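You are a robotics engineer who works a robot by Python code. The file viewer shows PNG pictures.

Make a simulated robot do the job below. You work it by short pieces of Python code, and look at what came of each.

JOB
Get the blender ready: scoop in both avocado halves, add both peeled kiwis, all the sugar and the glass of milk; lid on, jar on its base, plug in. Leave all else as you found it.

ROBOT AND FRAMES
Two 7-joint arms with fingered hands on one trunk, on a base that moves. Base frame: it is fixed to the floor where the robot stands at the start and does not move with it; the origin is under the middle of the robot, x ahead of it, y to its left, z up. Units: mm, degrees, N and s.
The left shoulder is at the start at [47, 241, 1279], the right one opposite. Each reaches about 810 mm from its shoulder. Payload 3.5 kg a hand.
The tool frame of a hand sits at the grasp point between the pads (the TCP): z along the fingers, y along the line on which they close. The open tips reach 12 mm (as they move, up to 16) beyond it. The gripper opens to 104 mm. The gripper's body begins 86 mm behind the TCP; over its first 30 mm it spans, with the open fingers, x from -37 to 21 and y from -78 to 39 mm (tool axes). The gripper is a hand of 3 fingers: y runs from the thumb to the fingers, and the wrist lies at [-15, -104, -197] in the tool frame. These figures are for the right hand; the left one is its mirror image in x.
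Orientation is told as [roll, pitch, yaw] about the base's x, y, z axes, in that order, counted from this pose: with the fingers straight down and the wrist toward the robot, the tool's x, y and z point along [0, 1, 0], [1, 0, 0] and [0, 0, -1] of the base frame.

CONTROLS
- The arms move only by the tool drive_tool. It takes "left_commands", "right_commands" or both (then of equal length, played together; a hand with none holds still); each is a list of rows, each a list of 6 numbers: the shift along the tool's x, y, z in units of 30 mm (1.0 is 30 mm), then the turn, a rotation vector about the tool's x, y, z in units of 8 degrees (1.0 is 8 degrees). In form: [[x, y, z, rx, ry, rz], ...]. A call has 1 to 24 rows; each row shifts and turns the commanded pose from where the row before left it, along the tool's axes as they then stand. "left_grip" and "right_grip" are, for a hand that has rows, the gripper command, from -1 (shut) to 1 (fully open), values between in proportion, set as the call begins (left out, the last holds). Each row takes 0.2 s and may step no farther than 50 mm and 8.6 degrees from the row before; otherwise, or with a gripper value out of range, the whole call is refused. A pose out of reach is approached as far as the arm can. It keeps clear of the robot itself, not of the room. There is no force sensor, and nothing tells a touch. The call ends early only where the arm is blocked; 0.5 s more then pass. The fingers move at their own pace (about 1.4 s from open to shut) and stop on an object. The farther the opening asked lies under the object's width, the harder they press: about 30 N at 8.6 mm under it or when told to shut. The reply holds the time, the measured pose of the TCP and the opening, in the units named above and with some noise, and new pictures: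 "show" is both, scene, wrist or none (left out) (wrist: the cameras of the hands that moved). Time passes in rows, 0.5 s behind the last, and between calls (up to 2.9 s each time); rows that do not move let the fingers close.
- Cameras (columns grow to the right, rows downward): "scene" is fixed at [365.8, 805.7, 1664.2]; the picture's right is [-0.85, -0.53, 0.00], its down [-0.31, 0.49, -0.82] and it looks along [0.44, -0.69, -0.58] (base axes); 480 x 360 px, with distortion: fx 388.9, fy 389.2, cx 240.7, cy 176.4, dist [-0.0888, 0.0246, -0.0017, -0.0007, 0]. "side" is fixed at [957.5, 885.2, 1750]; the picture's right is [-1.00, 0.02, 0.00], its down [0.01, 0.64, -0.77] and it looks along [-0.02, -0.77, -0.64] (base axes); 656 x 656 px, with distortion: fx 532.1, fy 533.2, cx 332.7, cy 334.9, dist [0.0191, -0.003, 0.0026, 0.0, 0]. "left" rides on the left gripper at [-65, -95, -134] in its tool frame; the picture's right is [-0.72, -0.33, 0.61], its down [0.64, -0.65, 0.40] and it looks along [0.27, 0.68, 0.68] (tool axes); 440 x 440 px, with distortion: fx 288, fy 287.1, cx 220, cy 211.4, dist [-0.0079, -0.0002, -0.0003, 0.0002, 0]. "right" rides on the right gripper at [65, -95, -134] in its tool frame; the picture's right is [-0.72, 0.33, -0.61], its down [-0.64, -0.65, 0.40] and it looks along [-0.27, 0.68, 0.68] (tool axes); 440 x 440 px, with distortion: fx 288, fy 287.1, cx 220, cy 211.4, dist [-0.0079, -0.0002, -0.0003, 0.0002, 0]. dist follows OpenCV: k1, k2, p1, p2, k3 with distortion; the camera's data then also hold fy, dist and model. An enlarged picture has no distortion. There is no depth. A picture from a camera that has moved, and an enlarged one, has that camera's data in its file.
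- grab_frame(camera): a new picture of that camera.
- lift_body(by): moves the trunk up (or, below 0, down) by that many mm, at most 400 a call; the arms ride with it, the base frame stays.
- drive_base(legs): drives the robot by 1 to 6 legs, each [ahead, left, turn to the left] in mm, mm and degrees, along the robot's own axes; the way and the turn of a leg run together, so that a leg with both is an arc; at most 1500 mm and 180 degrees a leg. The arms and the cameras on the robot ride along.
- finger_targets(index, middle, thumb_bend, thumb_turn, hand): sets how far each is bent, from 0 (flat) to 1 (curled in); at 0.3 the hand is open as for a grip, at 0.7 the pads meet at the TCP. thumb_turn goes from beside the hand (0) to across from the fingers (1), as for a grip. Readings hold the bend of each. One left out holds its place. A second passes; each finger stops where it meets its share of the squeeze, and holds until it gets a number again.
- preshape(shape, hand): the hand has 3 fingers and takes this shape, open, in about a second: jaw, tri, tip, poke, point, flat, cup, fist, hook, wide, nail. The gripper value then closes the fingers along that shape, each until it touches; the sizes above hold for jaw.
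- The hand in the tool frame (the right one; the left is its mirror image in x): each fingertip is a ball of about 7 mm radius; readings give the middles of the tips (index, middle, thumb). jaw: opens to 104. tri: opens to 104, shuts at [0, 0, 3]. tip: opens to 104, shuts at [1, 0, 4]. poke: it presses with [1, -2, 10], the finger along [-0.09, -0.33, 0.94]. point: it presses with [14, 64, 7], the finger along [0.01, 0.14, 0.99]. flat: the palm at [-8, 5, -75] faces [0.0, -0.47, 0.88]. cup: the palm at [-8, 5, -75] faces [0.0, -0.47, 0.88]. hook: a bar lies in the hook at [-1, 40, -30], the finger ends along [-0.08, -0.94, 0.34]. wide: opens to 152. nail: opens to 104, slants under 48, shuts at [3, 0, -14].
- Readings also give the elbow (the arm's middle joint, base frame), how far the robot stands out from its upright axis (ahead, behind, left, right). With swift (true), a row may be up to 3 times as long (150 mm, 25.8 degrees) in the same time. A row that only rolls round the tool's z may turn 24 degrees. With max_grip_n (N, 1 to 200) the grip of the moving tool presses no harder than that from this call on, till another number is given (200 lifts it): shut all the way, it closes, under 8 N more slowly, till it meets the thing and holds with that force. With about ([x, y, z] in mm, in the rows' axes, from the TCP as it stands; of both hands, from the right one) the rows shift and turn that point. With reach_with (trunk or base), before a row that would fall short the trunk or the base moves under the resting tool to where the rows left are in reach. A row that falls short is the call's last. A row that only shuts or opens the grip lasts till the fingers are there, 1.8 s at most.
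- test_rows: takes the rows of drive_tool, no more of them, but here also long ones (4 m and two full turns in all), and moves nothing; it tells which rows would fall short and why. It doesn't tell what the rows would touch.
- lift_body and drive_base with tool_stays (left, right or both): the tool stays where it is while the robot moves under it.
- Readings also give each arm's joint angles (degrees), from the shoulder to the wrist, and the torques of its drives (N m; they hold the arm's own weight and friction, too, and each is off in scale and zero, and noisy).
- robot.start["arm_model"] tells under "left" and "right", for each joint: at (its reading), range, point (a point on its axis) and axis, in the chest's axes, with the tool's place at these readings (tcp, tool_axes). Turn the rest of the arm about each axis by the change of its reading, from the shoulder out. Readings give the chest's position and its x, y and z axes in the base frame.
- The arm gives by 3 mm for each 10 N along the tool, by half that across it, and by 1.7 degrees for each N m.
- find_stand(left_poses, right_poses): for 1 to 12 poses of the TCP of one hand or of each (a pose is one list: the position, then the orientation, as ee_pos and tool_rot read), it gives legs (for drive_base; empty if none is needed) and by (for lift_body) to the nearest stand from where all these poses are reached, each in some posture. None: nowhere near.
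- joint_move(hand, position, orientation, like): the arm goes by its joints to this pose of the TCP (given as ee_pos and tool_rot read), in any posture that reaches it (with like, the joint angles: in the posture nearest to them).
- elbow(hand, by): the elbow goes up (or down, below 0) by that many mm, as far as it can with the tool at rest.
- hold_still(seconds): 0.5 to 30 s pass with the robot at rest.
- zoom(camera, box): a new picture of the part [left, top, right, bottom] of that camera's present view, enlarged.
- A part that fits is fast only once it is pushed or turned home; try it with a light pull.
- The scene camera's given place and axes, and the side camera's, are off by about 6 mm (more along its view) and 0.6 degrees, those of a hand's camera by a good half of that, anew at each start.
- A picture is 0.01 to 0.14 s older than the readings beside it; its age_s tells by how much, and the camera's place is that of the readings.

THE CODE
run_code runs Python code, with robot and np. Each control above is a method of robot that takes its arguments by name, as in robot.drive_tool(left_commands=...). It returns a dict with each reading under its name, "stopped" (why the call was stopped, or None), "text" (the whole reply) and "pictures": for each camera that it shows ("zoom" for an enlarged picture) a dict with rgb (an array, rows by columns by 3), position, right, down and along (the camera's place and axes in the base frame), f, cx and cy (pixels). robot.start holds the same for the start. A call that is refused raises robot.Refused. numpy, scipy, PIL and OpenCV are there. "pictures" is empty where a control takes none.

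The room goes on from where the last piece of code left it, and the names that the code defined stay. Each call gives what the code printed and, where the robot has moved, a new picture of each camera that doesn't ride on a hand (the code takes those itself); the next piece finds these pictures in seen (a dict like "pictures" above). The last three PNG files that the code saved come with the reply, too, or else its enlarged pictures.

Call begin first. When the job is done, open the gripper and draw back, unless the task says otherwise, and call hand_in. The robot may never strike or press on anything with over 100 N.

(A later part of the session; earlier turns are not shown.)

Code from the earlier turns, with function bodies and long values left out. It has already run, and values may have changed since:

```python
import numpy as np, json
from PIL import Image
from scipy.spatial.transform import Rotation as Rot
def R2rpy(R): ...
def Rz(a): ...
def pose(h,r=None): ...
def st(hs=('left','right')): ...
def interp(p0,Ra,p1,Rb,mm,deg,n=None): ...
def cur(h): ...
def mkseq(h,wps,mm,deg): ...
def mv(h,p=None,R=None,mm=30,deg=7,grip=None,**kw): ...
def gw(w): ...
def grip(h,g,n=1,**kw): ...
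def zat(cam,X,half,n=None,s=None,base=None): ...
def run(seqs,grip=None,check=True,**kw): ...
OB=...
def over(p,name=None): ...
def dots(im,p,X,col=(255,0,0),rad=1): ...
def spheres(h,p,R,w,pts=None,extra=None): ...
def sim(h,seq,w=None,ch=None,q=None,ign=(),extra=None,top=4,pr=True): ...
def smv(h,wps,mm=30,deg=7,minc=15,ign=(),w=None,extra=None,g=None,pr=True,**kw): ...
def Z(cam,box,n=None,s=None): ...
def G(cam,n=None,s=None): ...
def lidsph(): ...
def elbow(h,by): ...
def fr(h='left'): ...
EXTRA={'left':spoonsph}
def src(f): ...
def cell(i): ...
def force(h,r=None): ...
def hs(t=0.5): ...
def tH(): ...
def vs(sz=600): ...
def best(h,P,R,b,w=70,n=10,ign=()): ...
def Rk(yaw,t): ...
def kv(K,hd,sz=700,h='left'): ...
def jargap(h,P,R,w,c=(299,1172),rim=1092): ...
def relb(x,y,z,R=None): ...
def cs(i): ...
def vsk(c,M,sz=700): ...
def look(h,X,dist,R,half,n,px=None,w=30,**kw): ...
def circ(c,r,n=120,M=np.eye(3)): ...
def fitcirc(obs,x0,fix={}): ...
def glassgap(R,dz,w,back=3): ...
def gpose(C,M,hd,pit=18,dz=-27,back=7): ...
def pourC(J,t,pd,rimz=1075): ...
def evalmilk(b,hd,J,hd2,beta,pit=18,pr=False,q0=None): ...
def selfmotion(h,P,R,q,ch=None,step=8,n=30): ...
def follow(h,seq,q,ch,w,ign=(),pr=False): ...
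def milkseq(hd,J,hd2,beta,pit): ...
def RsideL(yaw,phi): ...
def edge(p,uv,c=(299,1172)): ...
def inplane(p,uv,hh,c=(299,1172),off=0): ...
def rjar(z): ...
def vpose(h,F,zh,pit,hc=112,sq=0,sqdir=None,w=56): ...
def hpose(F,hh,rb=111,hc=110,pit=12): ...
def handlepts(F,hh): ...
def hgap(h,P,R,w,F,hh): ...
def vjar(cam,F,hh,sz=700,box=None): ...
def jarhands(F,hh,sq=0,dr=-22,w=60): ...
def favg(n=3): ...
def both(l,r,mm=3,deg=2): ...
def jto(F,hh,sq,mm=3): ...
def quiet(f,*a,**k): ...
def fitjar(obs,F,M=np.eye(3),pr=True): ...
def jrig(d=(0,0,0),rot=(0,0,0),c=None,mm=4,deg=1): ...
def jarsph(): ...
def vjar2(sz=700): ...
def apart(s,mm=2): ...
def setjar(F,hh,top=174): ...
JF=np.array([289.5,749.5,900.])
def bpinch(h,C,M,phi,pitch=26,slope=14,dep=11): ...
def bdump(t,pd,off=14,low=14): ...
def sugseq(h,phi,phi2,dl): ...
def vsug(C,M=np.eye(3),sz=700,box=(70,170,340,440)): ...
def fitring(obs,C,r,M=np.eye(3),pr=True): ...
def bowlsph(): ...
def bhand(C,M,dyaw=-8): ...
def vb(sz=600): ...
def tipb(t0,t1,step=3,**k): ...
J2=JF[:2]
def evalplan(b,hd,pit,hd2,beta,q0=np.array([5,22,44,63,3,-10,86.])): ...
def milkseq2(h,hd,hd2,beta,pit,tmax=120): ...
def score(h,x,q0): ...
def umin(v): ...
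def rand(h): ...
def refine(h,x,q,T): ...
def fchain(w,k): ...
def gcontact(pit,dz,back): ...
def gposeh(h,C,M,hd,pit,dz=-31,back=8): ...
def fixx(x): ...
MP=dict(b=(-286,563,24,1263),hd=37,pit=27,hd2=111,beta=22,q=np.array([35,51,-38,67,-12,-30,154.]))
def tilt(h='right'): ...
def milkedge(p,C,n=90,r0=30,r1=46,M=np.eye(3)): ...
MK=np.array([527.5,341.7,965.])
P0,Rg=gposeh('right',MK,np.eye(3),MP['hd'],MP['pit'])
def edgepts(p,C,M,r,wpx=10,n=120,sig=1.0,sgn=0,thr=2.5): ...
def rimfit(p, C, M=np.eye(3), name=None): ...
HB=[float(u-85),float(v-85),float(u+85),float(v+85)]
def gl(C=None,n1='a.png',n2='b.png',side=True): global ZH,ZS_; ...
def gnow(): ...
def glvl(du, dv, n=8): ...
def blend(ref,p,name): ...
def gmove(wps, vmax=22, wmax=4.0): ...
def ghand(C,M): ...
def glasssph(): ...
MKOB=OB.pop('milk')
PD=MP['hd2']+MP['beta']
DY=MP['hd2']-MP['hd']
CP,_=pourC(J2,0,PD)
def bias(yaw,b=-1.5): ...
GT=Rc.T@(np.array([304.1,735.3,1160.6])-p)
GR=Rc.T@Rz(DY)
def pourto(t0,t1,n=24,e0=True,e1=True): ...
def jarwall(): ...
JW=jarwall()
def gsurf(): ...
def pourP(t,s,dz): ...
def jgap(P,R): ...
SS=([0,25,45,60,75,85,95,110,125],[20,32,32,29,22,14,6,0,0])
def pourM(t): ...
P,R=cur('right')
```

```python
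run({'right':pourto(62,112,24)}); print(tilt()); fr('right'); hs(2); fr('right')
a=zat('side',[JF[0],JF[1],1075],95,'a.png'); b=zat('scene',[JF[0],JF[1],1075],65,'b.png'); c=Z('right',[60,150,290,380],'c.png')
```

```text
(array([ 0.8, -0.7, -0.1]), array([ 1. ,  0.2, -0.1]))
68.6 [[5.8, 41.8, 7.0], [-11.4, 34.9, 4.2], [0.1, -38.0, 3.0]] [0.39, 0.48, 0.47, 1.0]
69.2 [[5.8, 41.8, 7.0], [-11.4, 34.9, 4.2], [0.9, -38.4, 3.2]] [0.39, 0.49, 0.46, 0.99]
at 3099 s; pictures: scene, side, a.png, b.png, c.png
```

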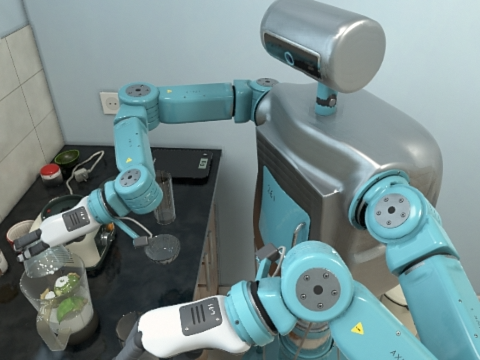

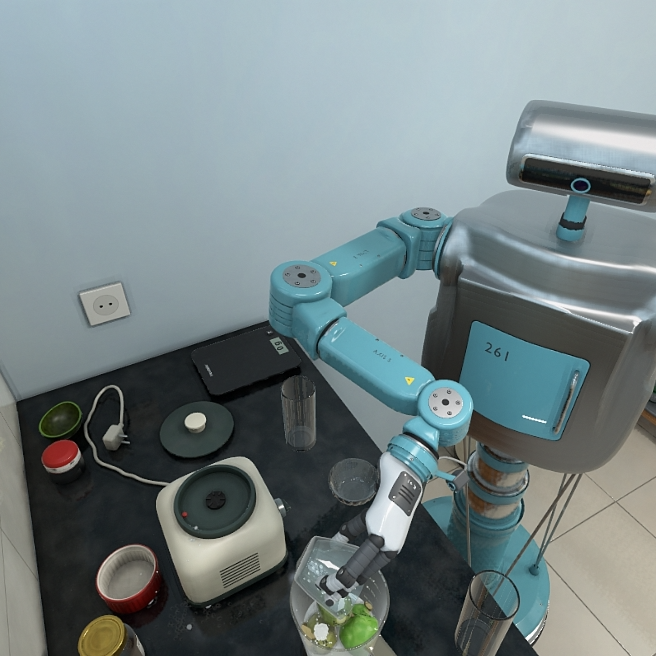

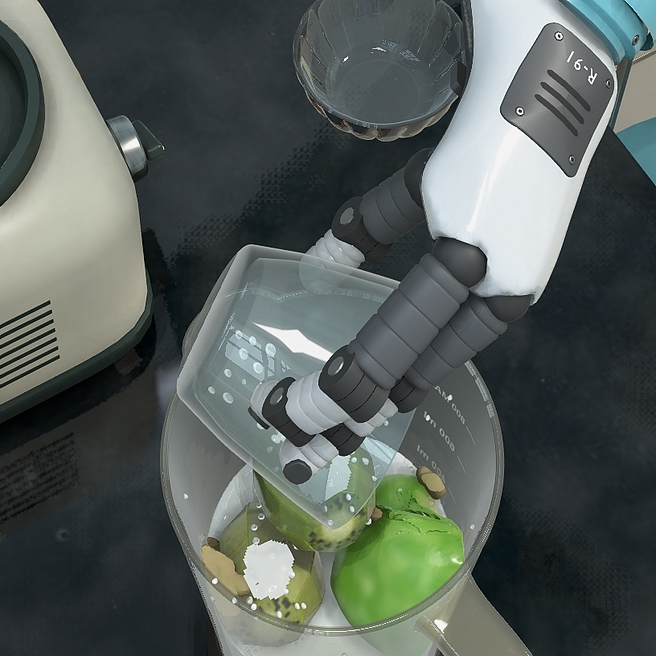

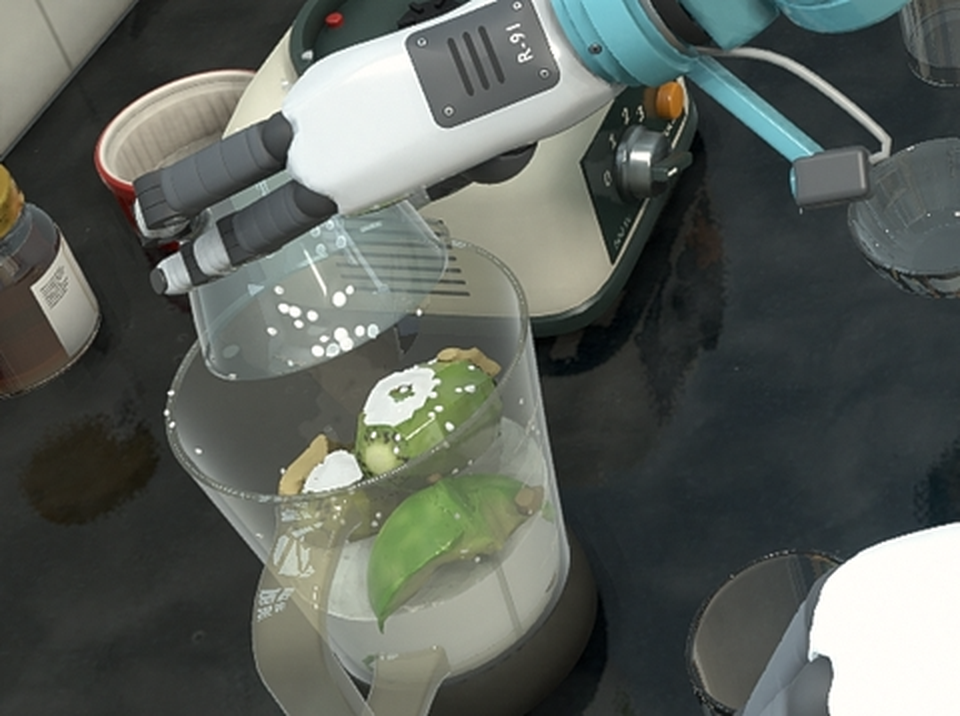

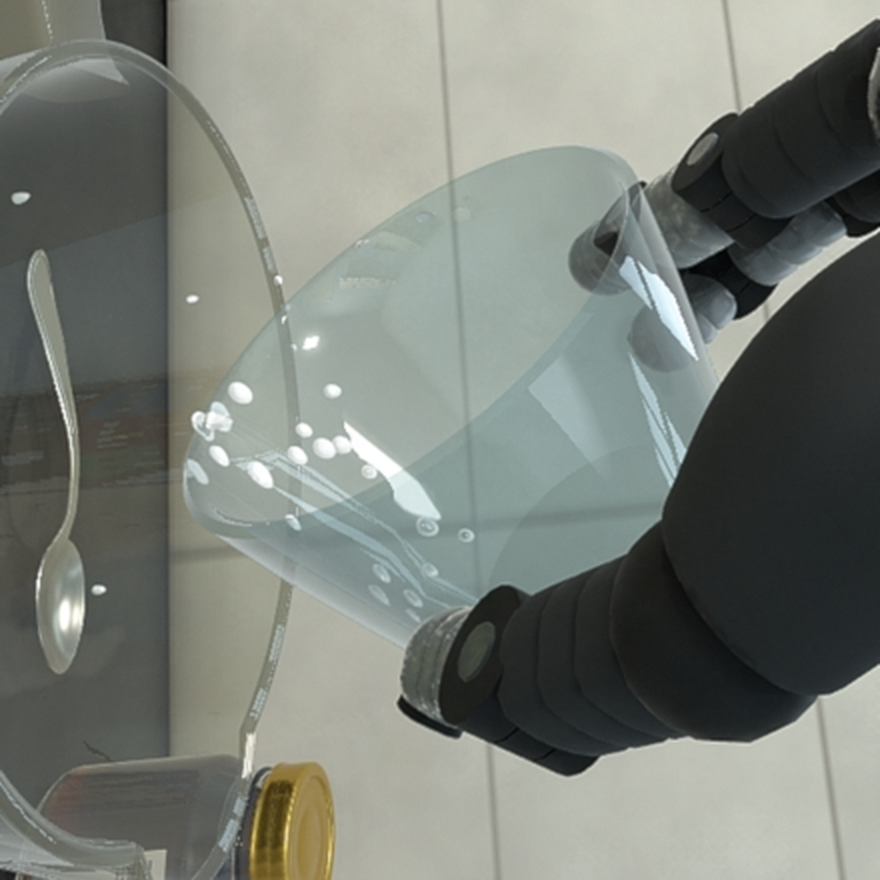

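```python
hs(3)
run({'right':[pourP(t,np.interp(t,[0,60,112],[25,22,0]),np.interp(t,[0,90,112],[22,22,7])) for t in np.linspace(112,0,41)[1:]]}); hs(1.5); print(tilt()); fr('right')
ZH=Z('right',HB,'a.png'); ZS_=zat('side',gnow()[0]-[0,0,15],60,'b.png'); c=Z('side',[130,470,420,656],'c.png')
```

```text
(array([ 0.6, -0.5, -0. ]), array([ 1.1, -0.4,  0.8]))
70.5 [[4.9, 41.6, 7.1], [-11.6, 35.2, 3.0], [-1.2, -38.4, 3.3]] [0.39, 0.49, 0.46, 1.0]
at 3116 s; pictures: scene, side, a.png, b.png, c.png
```

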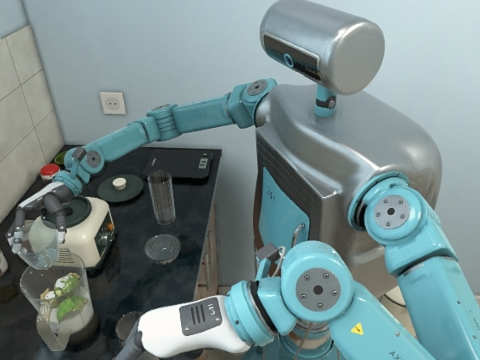

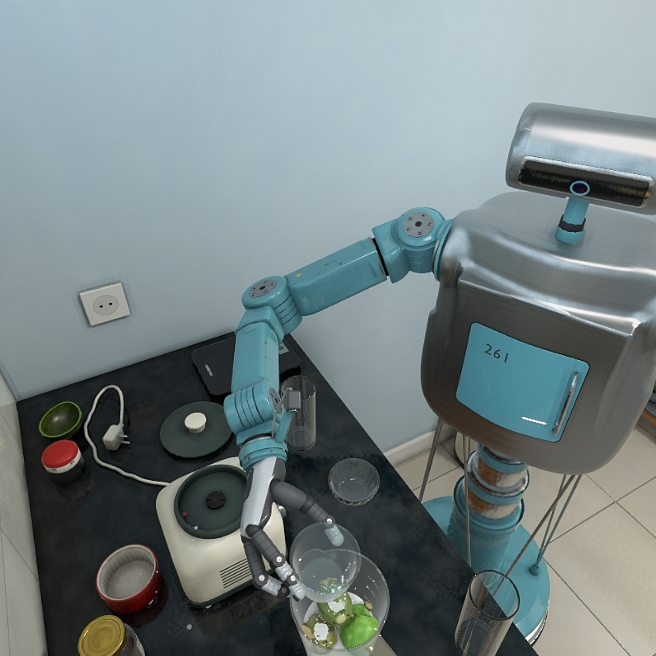

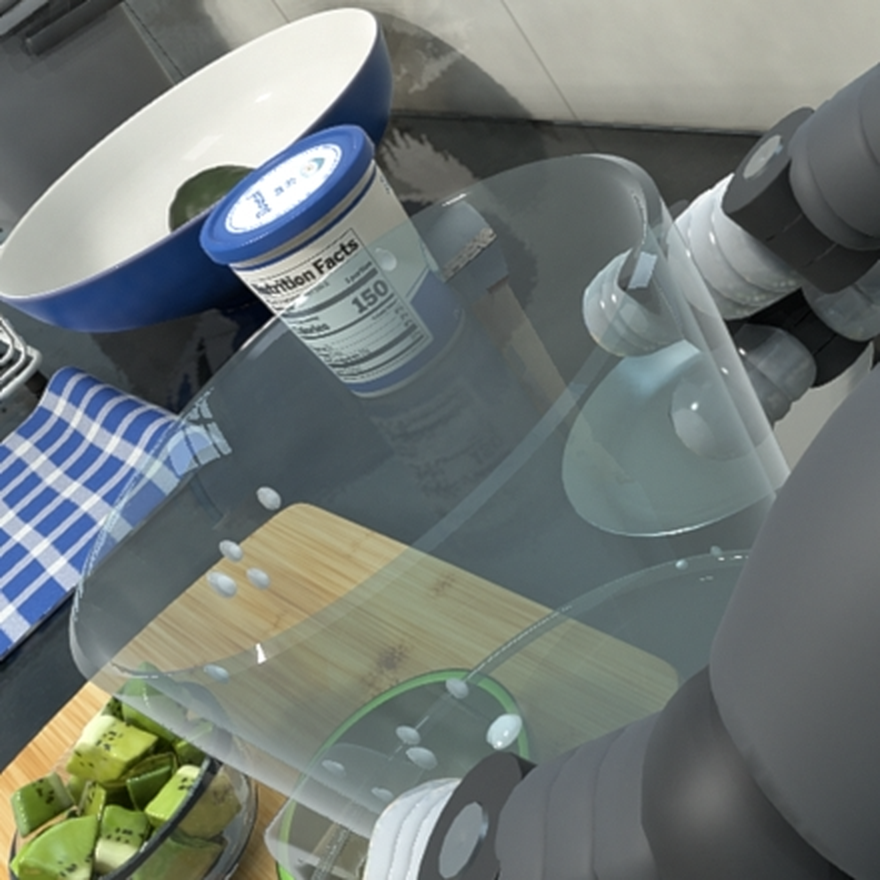

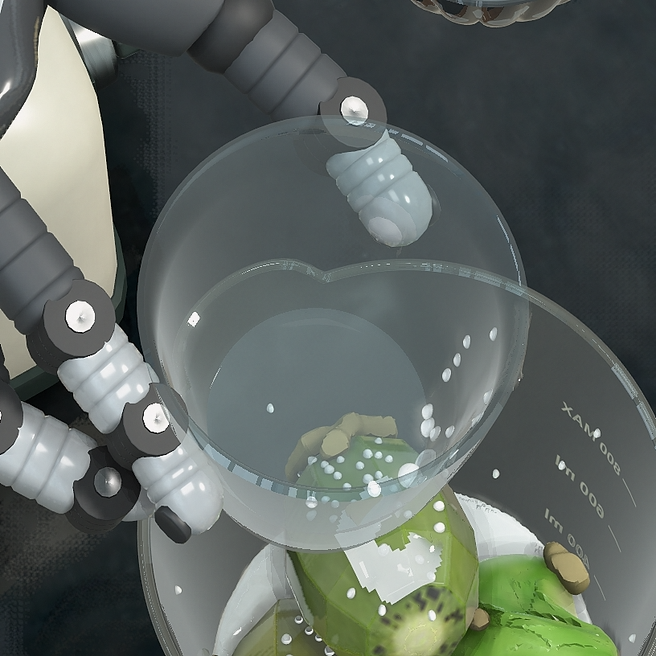

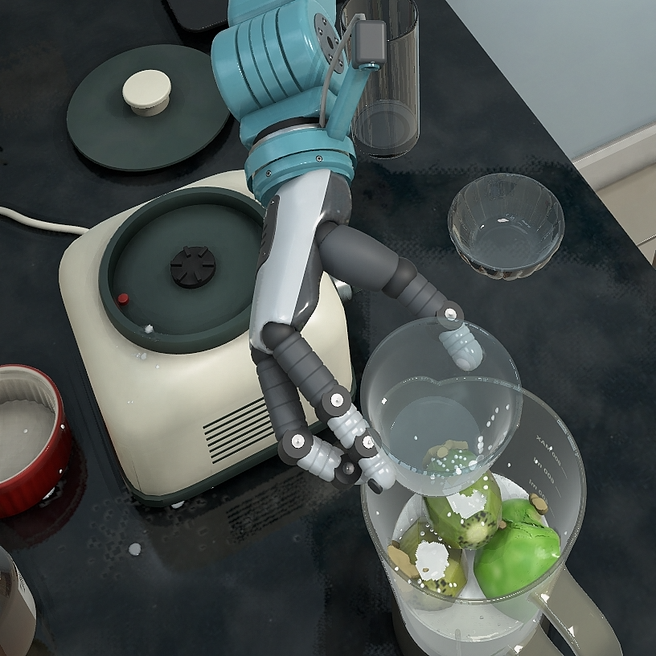

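```python
oa=(ZH,[(590,154),(500,175),(440,200),(260,332),(185,410),(110,520),(72,620),(95,680),(640,170),(662,205)])
ob=(ZS_,[(330,116),(230,143),(165,205),(138,300),(165,410),(240,480),(330,503),(430,480),(500,410),(528,310),(500,205),(430,142)])
print(gnow()[0]); fitring([oa],gnow()[0],41); fitring([ob],gnow()[0],41); c,Q=fitring([oa,ob],gnow()[0],41)
p,R=pose('right'); GT=R.T@(c-p); GR=R.T@Q@Rz(DY); print(GT)
back=[ghand(np.array([510,343,1160])*(1-s)+(CP+[0,0,16])*s,Rz(DY*s)) for s in (.75,.5,.25,0)]+[ghand(MK+[0,0,95],np.eye(3)),ghand(MK+[0,0,20],np.eye(3))]
smv('right',back[:5],14,2.5,w=76,extra=glasssph(),minc=12); fr('right'); st(['right'])
sim('right',mkseq('right',[ghand(MK,np.eye(3))],10,3),w=76,top=6)
ZH=Z('right',HB,'a.png'); ZS_=zat('side',gnow()[0]-[0,0,15],50,'b.png')
```

```text
[ 301.3  737.1 1163.9]
c [ 302.1  741.2 1164.1] lean(u,v) [-2.0, 4.3] rms 0.12
c [ 301.9  740.3 1166.9] lean(u,v) [0.6, 4.6] rms 0.23
c [ 301.6  739.7 1165.4] lean(u,v) [-1.2, 5.6] rms 0.4
[31.   1.1  4.2]
right ikerr 0.0 q [ 24.2  38.3  -2.1  76.7  -9.9 -24.9 128.4] elb [  27.3  235.7 1045.1] [('jar', (22, 0, 62)), ('spout', (24, 3, 63)), ('glassB', (38, 40, 74)), ('seat', (57, 20, 64))]
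68.9 [[4.9, 41.6, 7.1], [-11.4, 35.1, 3.3], [-1.2, -38.4, 3.3]] [0.39, 0.49, 0.47, 1.0]
t 3128.1 base [-288.4  560.1   23.8] chest [-259.2  574.4 1263.2] trunk [-357.0, 397.0]
right [ 519.6  335.8 1029.1] rpy [ 77.8  -1.3 -52.9] w 68.9 jaw q [ 24.4  34.9   1.7  75.4  -8.7 -22.6 122.7] elb [  24.8  251.4 1039.4]
right ikerr 0.1 q [ 26.8  23.8  10.7  57.1 -22.7  -5.4 121.7] elb [  24.3  298.3 1017.7] [('knob', (-9, 9, 38)), ('lid', (-1, 9, 38)), ('glassB', (5, 9, 45)), ('counter', (12, 9, 38)), ('timer', (26, 9, 13)), ('base', (29, 9, 39))]
at 3129 s; pictures: scene, side, a.png, b.png
```

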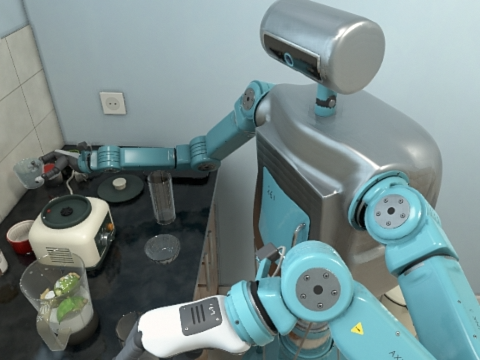

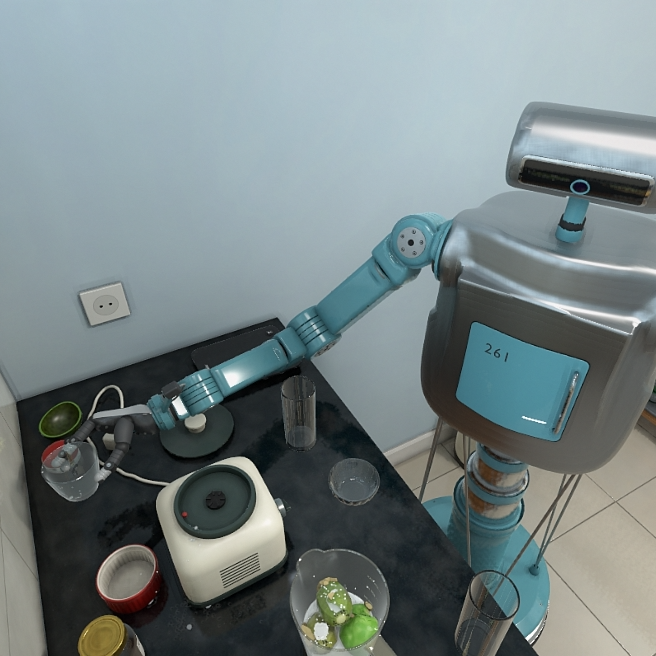

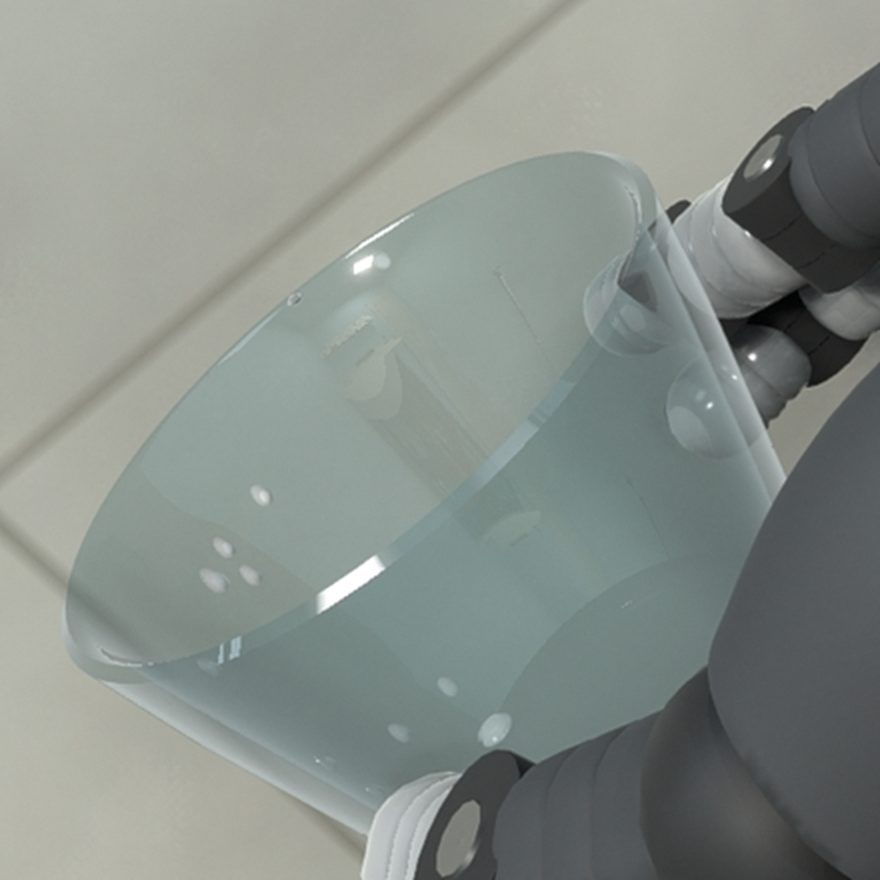

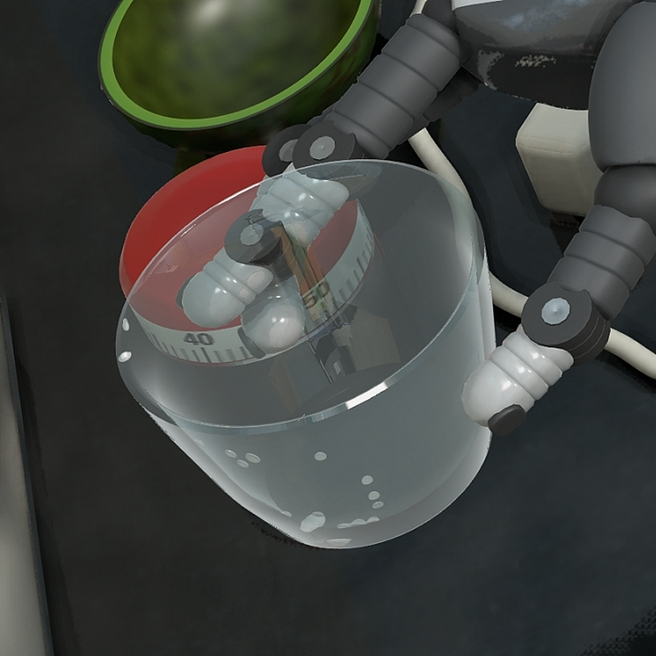

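```python
oa=(ZH,[(580,152),(500,170),(410,213),(290,300),(220,360),(140,460),(65,600),(80,665),(630,168),(660,205)])
ob=(ZS_,[(370,160),(280,175),(230,197),(150,270),(117,350),(140,405),(220,432),(330,418),(420,370),(475,300),(485,240),(450,180)])
print(gnow()[0]); fitring([oa],gnow()[0],41); fitring([ob],gnow()[0],41); c,Q=fitring([oa,ob],gnow()[0],41)
p,R=pose('right'); GT=R.T@(c-p); GR=R.T@Q; print(GT)
elbow('right',90); st(['right'])
dF=Rz(MP['hd'])[:,0]; aF=Rz(MP['hd'])[:,1]; FE=np.r_[MK[:2],901]+27*dF
def tipped(a):
    M=Rot.from_rotvec(aF*np.radians(a)).as_matrix(); return FE+M@(MK+[0,0,1]-FE),M
for a in (8,10,12):
    Pt,Rt=ghand(*tipped(a)); Pl,Rl=ghand(*tipped(0)); print(a,Pt,R2rpy(Rt),Pl); sim('right',mkseq('right',[(Pt+[0,0,20],Rt),(Pt,Rt),(Pl,Rt)],10,3),w=76,top=6)
```

```text
[ 528.4  341.9 1058.5]
c [ 530.1  342.8 1058.3] lean(u,v) [-2.4, -0.6] rms 0.25
c [ 528.7  347.9 1064.1] lean(u,v) [-1.1, -0.9] rms 0.47
c [ 529.2  342.7 1058.8] lean(u,v) [-1.7, -0.5] rms 0.45
[31.5  1.   5.3]
t 3132.9 base [-288.5  560.    23.8] chest [-259.2  574.2 1264.4] trunk [-357.0, 397.0]
right [ 519.6  336.1 1028.9] rpy [ 77.8  -1.3 -53. ] w 68.5 jaw q [ 31.9  54.3 -32.1  75.2 -25.9 -29.7 171.5] elb [  48.7  189.8 1101.9]
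8 [521.3 337.8 941.8] [ 68.1  -0.6 -52.8] [517.  334.5 936.6]
right ikerr 0.2 q [ 32.9  48.1 -35.6  63.2 -26.1 -25.5 166.5] elb [  53.1  216.1 1084.7] [('knob', (17, 9, 38)), ('counter', (18, 9, 19)), ('lid', (23, 9, 36)), ('timer', (26, 9, 13)), ('base', (35, 9, 39)), ('glassB', (49, 8, 44))]
10 [522.4 338.6 943. ] [ 66.1  -0.6 -52.8] [517.  334.5 936.6]
right ikerr 0.3 q [ 34.6  49.6 -38.9  64.1 -21.1 -27.1 163.3] elb [  56.8  212.6 1091.9] [('counter', (18, 9, 19)), ('knob', (23, 9, 38)), ('timer', (26, 9, 13)), ('lid', (28, 9, 36)), ('base', (37, 9, 39)), ('glassB', (50, 8, 44))]
12 [523.6 339.5 944.1] [ 64.1  -0.6 -52.7] [517.  334.5 936.6]
right ikerr 0.3 q [ 36.1  50.7 -41.4  64.8 -16.4 -28.5 159.8] elb [  60.   210.2 1098. ] [('counter', (18, 10, 19)), ('timer', (26, 10, 13)), ('knob', (29, 10, 38)), ('lid', (32, 10, 36)), ('base', (37, 8, 38)), ('glassB', (51, 8, 44))]
at 3133 s; pictures: scene, side
```

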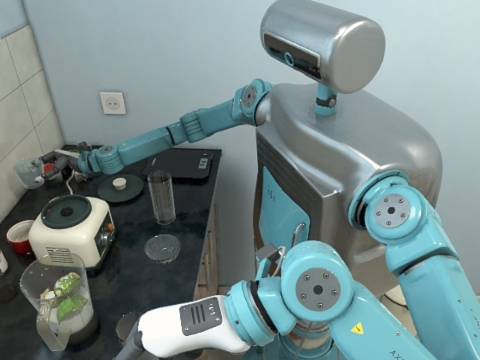

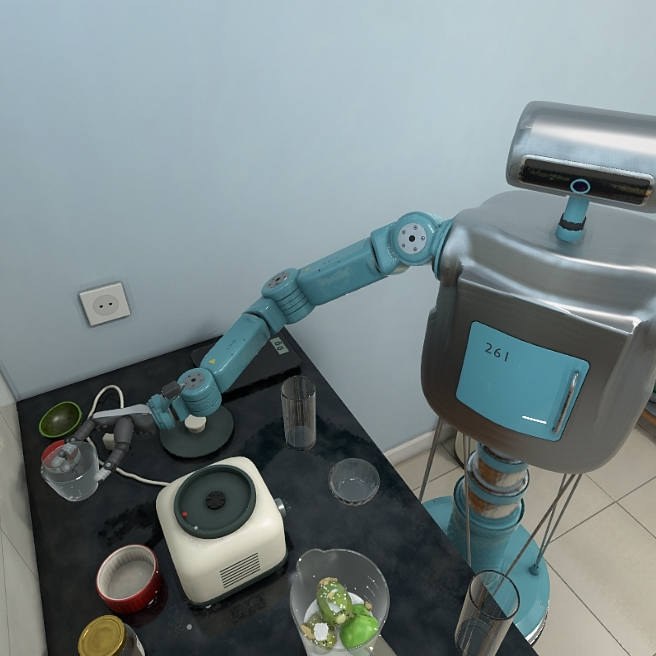

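```python
Pt,Rt=ghand(*tipped(8)); Pl,Rl=ghand(*tipped(0))
smv('right',[(Pt+[0,0,60],Rt),(Pt+[0,0,15],Rt)],10,2.5,w=76,extra=glasssph(),minc=8); print(tilt()); st(['right']); fr('right'); F0=force('right')
smv('right',[(Pt+[0,0,1],Rt)],3,2.5,w=76,minc=8); print(tilt(),force('right')-F0); fr('right')
ZS_=zat('side',MK-[0,0,20],50,'a.png'); b=zat('scene',[330,270,950],50,'b.png')
```

```text
right ikerr 0.0 q [ 35.1  50.4 -38.2  66.1 -20.6 -27.8 163.5] elb [  58.   209.6 1096. ] [('counter', (15, 8, 62)), ('timer', (27, 8, 13)), ('knob', (36, 8, 38)), ('lid', (43, 8, 36))]
(array([ 0.3,  0.4, -0.1]), array([ 0.3,  0.6, -0.7]))
t 3138.1 base [-288.4  560.1   23.8] chest [-259.   574.4 1264.1] trunk [-357.0, 397.0]
right [521.6 338.4 956.1] rpy [ 68.   -0.1 -52.9] w 68.0 jaw q [ 30.6  45.6 -25.4  66.3 -16.8 -25.9 149.7] elb [  49.1  222.6 1074.7]
68.0 [[5.9, 42.2, 7.1], [-11.8, 35.1, 4.1], [-0.9, -36.8, 3.6]] [0.39, 0.48, 0.47, 1.0]
right ikerr 0.2 q [ 30.1  43.3 -23.7  63.3 -21.4 -23.6 151.4] elb [  46.9  229.7 1067.6] [('knob', (24, 4, 38)), ('counter', (24, 4, 19)), ('timer', (26, 1, 13)), ('lid', (30, 4, 36))]
(array([ 0.3,  0.5, -0.1]), array([ 0.1, -0.2, -0.8])) [ 2.   0.1 -0.6]
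67.9 [[5.7, 42.8, 6.4], [-11.8, 35.1, 4.1], [-0.9, -36.8, 3.6]] [0.39, 0.48, 0.48, 1.0]
at 3140 s; pictures: scene, side, a.png, b.png
```

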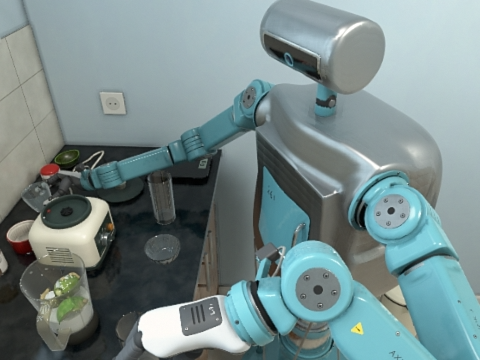

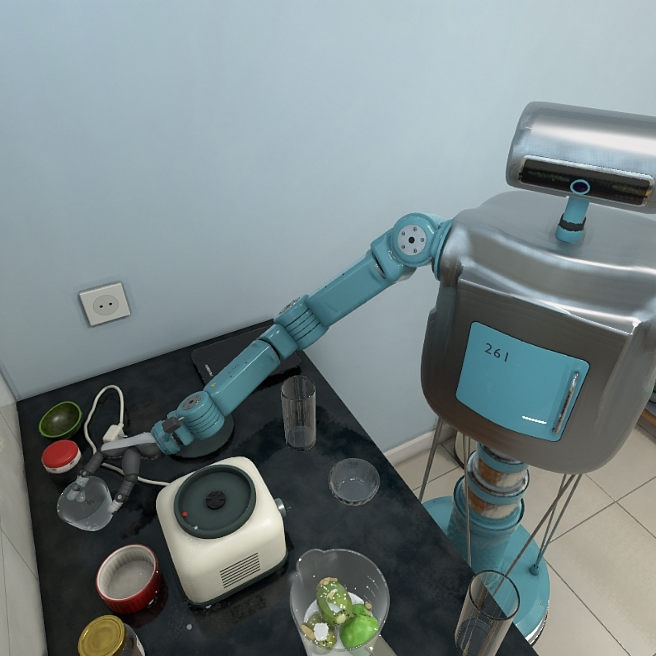

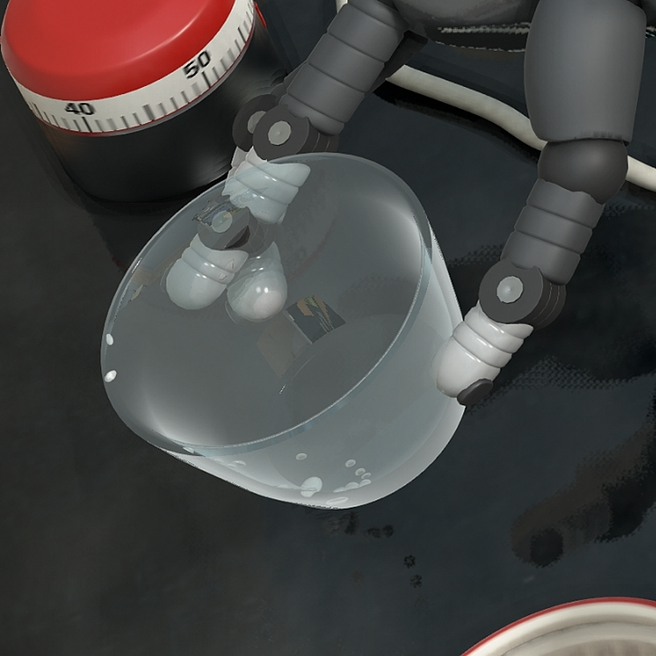

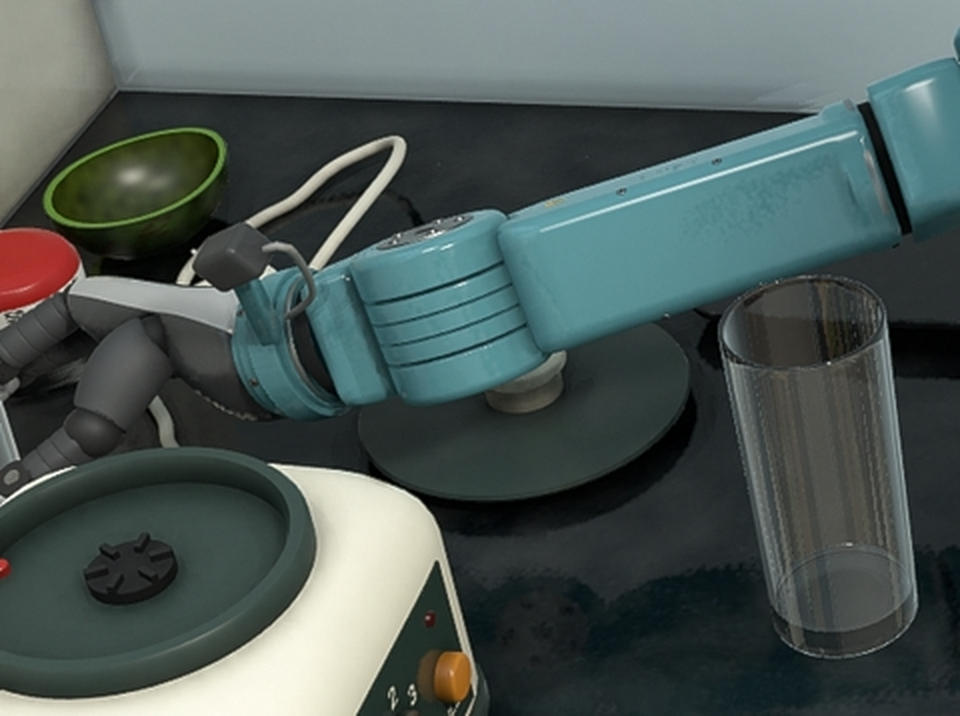

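```python
for s in (0.3,0.65,1.0):
    mv('right',Pt*(1-s)+Pl*s,Rt,1,2); print(s,tilt(),force('right')-F0); fr('right')
ZS_=zat('side',MK-[0,0,20],50); im=over(ZS_); dots(im,ZS_,circ(MK,41)); dots(im,ZS_,circ([MK[0],MK[1],901],27),(0,255,0)); Image.fromarray(im).save('a.png')
ZH=Z('right',HB); im=over(ZH); dots(im,ZH,circ(MK+[-1,0,1],41)); Image.fromarray(im).save('b.png')
```

```text
0.3 (array([ 0.3,  0.5, -0.1]), array([-0.3, -0.1, -0.7])) [10.1  1.6 -3.6]
69.3 [[5.7, 42.5, 7.6], [-11.3, 35.0, 5.0], [-1.0, -38.9, 3.0]] [0.39, 0.49, 0.46, 1.0]
0.65 (array([ 0.3,  0.4, -0.1]), array([ 0.1, -0.9,  0.4])) [ 3.6  0.1 -2.7]
69.4 [[4.4, 41.7, 6.7], [-10.7, 33.9, 3.6], [1.5, -37.4, 2.9]] [0.39, 0.5, 0.46, 0.99]
1.0 (array([ 0.3,  0.4, -0.1]), array([-0.5,  0.2,  0.3])) [ 4.2  0.5 -3.4]
67.3 [[5.4, 40.0, 7.7], [-10.7, 33.9, 3.6], [0.1, -36.0, 3.1]] [0.4, 0.5, 0.47, 1.0]
at 3147 s; pictures: scene, side, a.png, b.png
```

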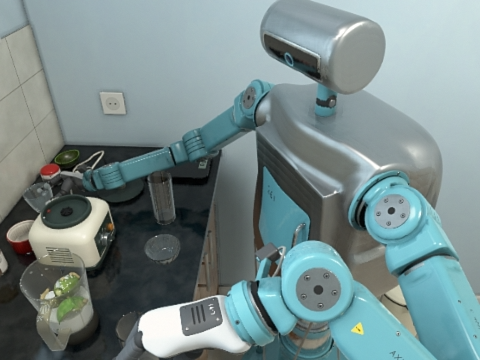

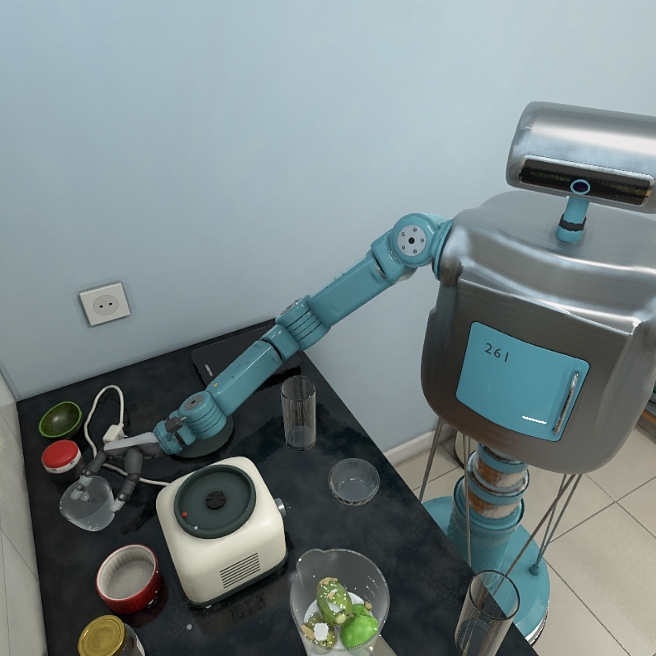

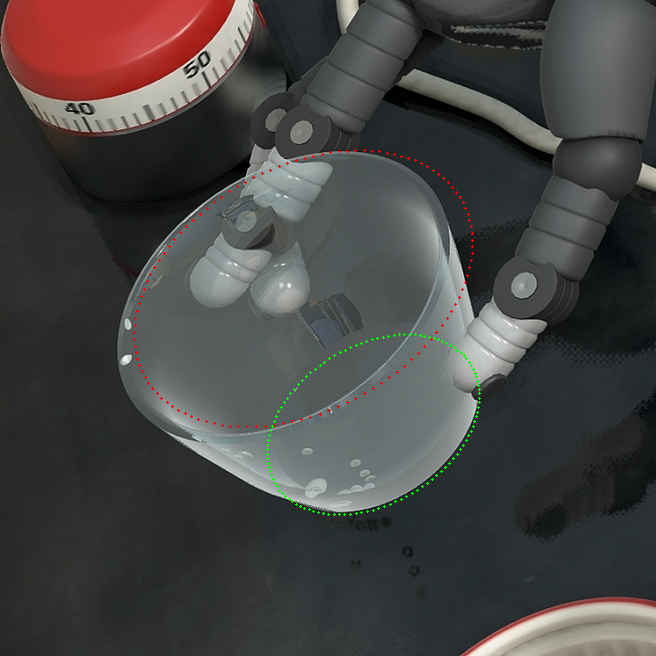

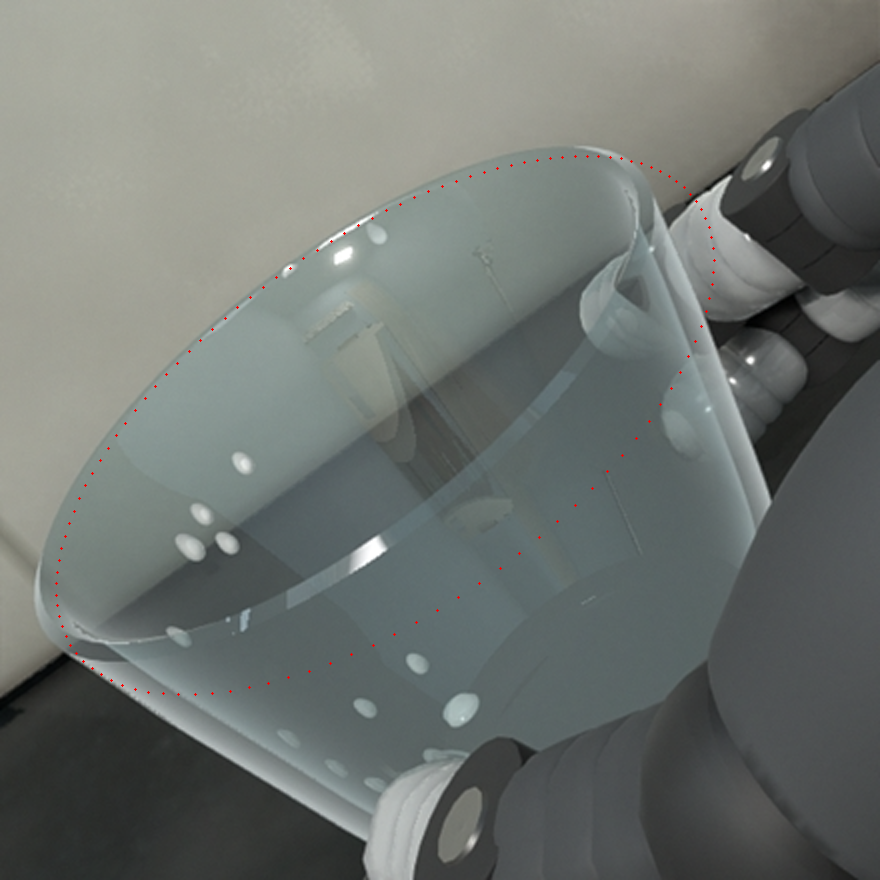

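```python
def showg(n):
    z=zat('side',MK-[0,0,20],50); im=over(z); dots(im,z,circ(MK,41)); dots(im,z,circ([MK[0],MK[1],901],27),(0,255,0)); Image.fromarray(im).save(n)
grip('right',-1,2,max_grip_n=1.5); fr('right'); showg('a.png')
grip('right',gw(74),3); fr('right'); showg('b.png')
grip('right',gw(82),3); grip('right',gw(92),2); grip('right',1,2); fr('right'); showg('c.png')
```

```text
69.0 [[5.9, 44.7, 6.4], [-11.4, 34.5, 4.0], [0.4, -38.1, 3.4]] [0.38, 0.49, 0.46, 1.0]
71.6 [[5.0, 40.1, 5.8], [-11.2, 36.2, 4.4], [-0.8, -41.1, 3.6]] [0.43, 0.48, 0.43, 1.0]
104.1 [[6.2, 59.4, 3.1], [-11.3, 59.0, 3.7], [0.6, -60.7, 1.5]] [0.3, 0.3, 0.3, 0.97]
at 3156 s; pictures: scene, side, a.png, b.png, c.png
```

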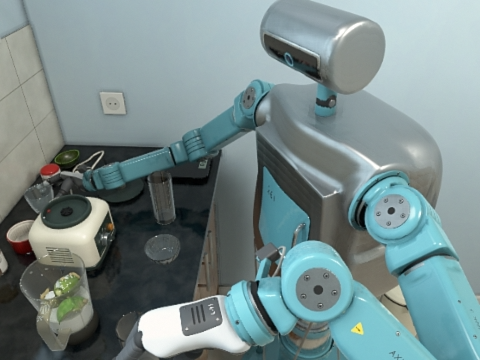

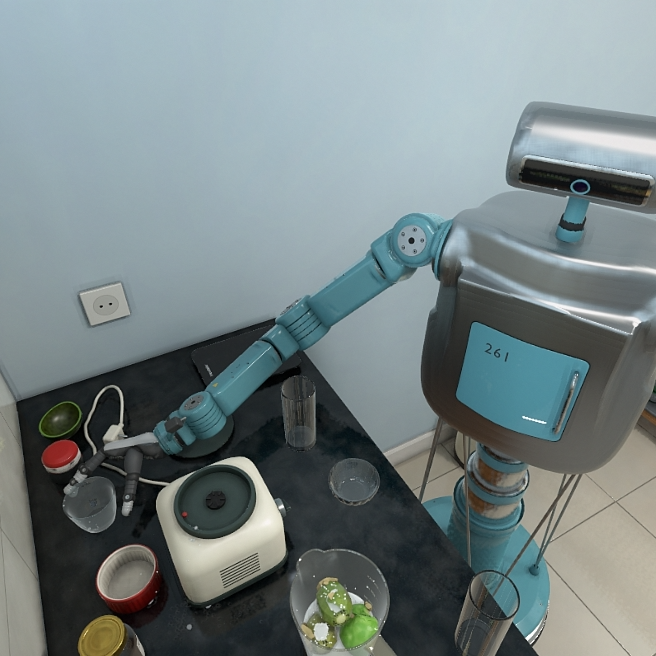

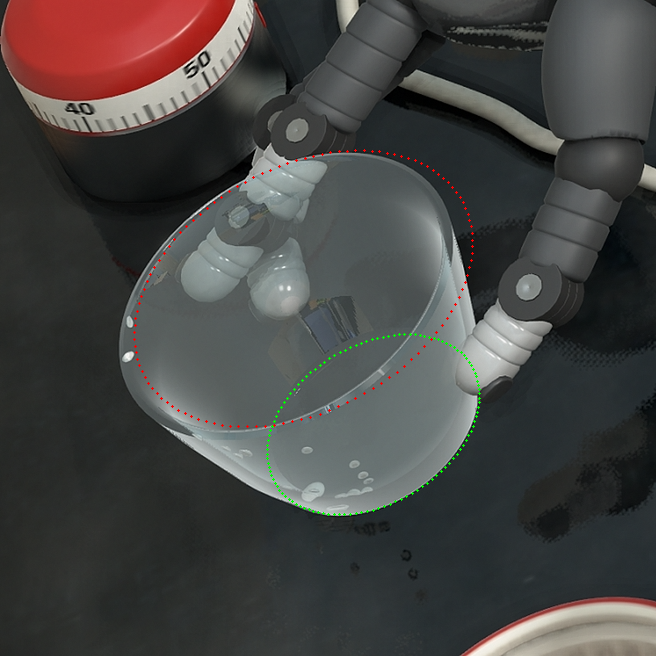

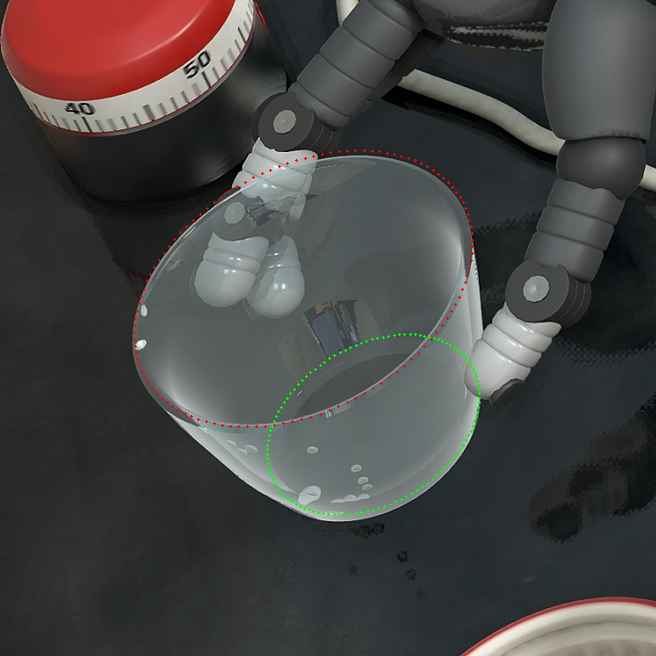

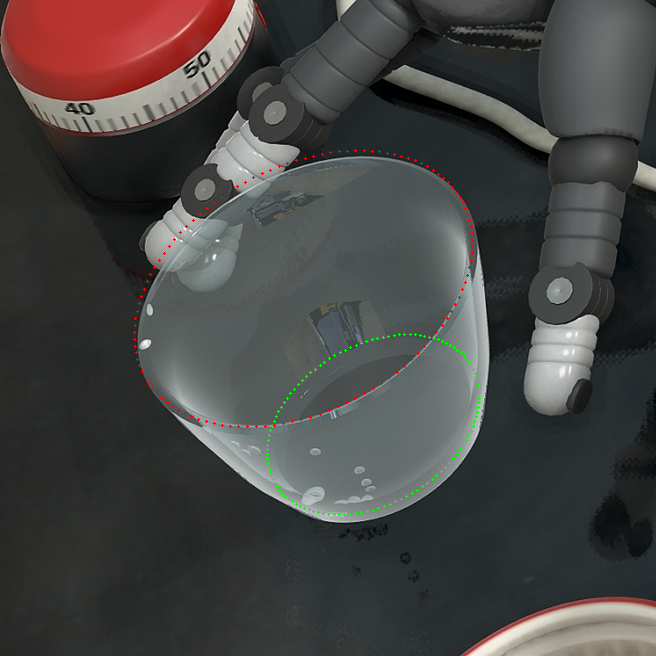

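```python
EXTRA.pop('right',None); OB['milk']=MKOB
P,R=cur('right'); ax=Rg[:,2]
smv('right',[(P-20*ax+[0,0,5],R),(P-55*ax+[0,0,25],Rg)],5,2,w=104,minc=8,ign=('milk',),max_grip_n=200)
smv('right',[(P-65*ax+[0,0,150],Rg)],18,4,w=104,minc=12); st(['right']); showg('a.png')
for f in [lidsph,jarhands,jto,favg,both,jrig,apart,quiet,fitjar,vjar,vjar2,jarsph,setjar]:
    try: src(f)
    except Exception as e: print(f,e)
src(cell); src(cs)
```

```text
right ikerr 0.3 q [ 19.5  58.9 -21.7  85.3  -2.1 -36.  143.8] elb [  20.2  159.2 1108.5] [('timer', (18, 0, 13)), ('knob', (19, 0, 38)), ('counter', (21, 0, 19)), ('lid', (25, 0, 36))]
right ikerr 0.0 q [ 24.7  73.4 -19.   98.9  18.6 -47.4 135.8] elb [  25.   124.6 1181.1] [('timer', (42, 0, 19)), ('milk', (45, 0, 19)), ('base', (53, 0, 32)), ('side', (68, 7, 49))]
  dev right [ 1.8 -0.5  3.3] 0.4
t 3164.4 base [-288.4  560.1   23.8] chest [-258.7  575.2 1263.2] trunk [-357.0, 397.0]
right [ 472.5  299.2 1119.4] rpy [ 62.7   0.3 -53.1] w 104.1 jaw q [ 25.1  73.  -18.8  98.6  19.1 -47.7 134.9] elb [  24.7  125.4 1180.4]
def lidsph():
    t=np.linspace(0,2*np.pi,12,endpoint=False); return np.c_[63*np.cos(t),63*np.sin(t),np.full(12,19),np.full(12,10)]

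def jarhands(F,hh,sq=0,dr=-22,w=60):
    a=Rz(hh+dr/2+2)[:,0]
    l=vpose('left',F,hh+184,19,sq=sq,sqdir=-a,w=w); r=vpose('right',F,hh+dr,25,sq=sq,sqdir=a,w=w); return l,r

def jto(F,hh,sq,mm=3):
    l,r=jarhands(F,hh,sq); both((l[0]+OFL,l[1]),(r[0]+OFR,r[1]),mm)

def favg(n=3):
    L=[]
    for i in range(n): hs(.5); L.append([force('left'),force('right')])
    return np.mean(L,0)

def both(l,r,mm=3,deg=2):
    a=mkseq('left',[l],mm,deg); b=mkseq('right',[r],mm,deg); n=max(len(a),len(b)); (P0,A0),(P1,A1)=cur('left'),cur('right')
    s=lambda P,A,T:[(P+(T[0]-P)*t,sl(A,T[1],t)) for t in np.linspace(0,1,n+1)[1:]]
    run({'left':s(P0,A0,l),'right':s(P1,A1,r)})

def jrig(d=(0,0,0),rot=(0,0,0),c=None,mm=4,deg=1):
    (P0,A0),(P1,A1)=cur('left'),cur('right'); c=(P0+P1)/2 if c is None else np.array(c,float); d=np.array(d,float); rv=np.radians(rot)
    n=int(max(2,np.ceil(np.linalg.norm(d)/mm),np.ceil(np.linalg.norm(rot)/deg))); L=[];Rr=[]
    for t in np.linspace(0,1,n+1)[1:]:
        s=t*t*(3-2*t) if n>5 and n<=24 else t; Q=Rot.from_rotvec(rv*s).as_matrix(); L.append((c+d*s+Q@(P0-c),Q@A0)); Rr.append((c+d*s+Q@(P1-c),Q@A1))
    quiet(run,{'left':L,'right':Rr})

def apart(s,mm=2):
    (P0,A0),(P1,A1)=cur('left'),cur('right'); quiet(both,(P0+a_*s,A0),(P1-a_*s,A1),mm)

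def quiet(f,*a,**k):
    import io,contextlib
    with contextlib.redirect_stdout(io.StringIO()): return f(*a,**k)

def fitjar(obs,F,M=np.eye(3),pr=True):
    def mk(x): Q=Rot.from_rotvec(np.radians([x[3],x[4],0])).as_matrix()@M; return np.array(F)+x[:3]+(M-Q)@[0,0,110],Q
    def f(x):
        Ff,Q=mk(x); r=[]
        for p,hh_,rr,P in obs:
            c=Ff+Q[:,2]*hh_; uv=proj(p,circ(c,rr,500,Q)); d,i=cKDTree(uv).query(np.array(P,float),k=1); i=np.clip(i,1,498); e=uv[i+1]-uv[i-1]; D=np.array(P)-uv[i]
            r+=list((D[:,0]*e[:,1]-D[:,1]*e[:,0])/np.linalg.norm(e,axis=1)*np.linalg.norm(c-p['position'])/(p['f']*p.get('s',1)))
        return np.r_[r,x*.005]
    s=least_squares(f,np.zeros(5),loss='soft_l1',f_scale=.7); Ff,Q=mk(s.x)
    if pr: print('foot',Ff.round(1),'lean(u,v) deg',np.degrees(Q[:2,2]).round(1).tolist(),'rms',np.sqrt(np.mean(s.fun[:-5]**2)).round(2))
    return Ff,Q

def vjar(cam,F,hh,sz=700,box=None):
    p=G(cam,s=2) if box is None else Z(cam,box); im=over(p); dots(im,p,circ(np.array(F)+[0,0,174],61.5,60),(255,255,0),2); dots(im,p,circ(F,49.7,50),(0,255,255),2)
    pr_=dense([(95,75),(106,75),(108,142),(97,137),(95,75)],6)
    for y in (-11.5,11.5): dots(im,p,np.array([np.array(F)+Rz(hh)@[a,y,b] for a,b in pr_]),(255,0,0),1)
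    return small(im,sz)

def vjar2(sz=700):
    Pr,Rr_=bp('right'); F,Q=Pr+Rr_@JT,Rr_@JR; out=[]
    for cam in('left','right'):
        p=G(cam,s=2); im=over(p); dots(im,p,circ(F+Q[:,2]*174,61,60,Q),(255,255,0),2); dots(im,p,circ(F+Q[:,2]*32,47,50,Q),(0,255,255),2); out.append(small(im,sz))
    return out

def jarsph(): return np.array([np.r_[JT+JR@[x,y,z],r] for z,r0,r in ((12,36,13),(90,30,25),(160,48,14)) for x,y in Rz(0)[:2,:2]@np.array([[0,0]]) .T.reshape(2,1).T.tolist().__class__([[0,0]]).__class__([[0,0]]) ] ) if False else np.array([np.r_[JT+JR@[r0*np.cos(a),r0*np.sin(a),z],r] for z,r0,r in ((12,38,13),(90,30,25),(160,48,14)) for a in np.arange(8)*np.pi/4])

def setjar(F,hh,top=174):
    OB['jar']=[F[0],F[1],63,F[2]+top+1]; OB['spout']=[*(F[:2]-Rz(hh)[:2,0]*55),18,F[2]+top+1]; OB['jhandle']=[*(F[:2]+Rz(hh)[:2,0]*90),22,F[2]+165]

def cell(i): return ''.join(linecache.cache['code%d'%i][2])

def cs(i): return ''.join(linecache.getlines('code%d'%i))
at 3164 s; pictures: scene, side, a.png
```

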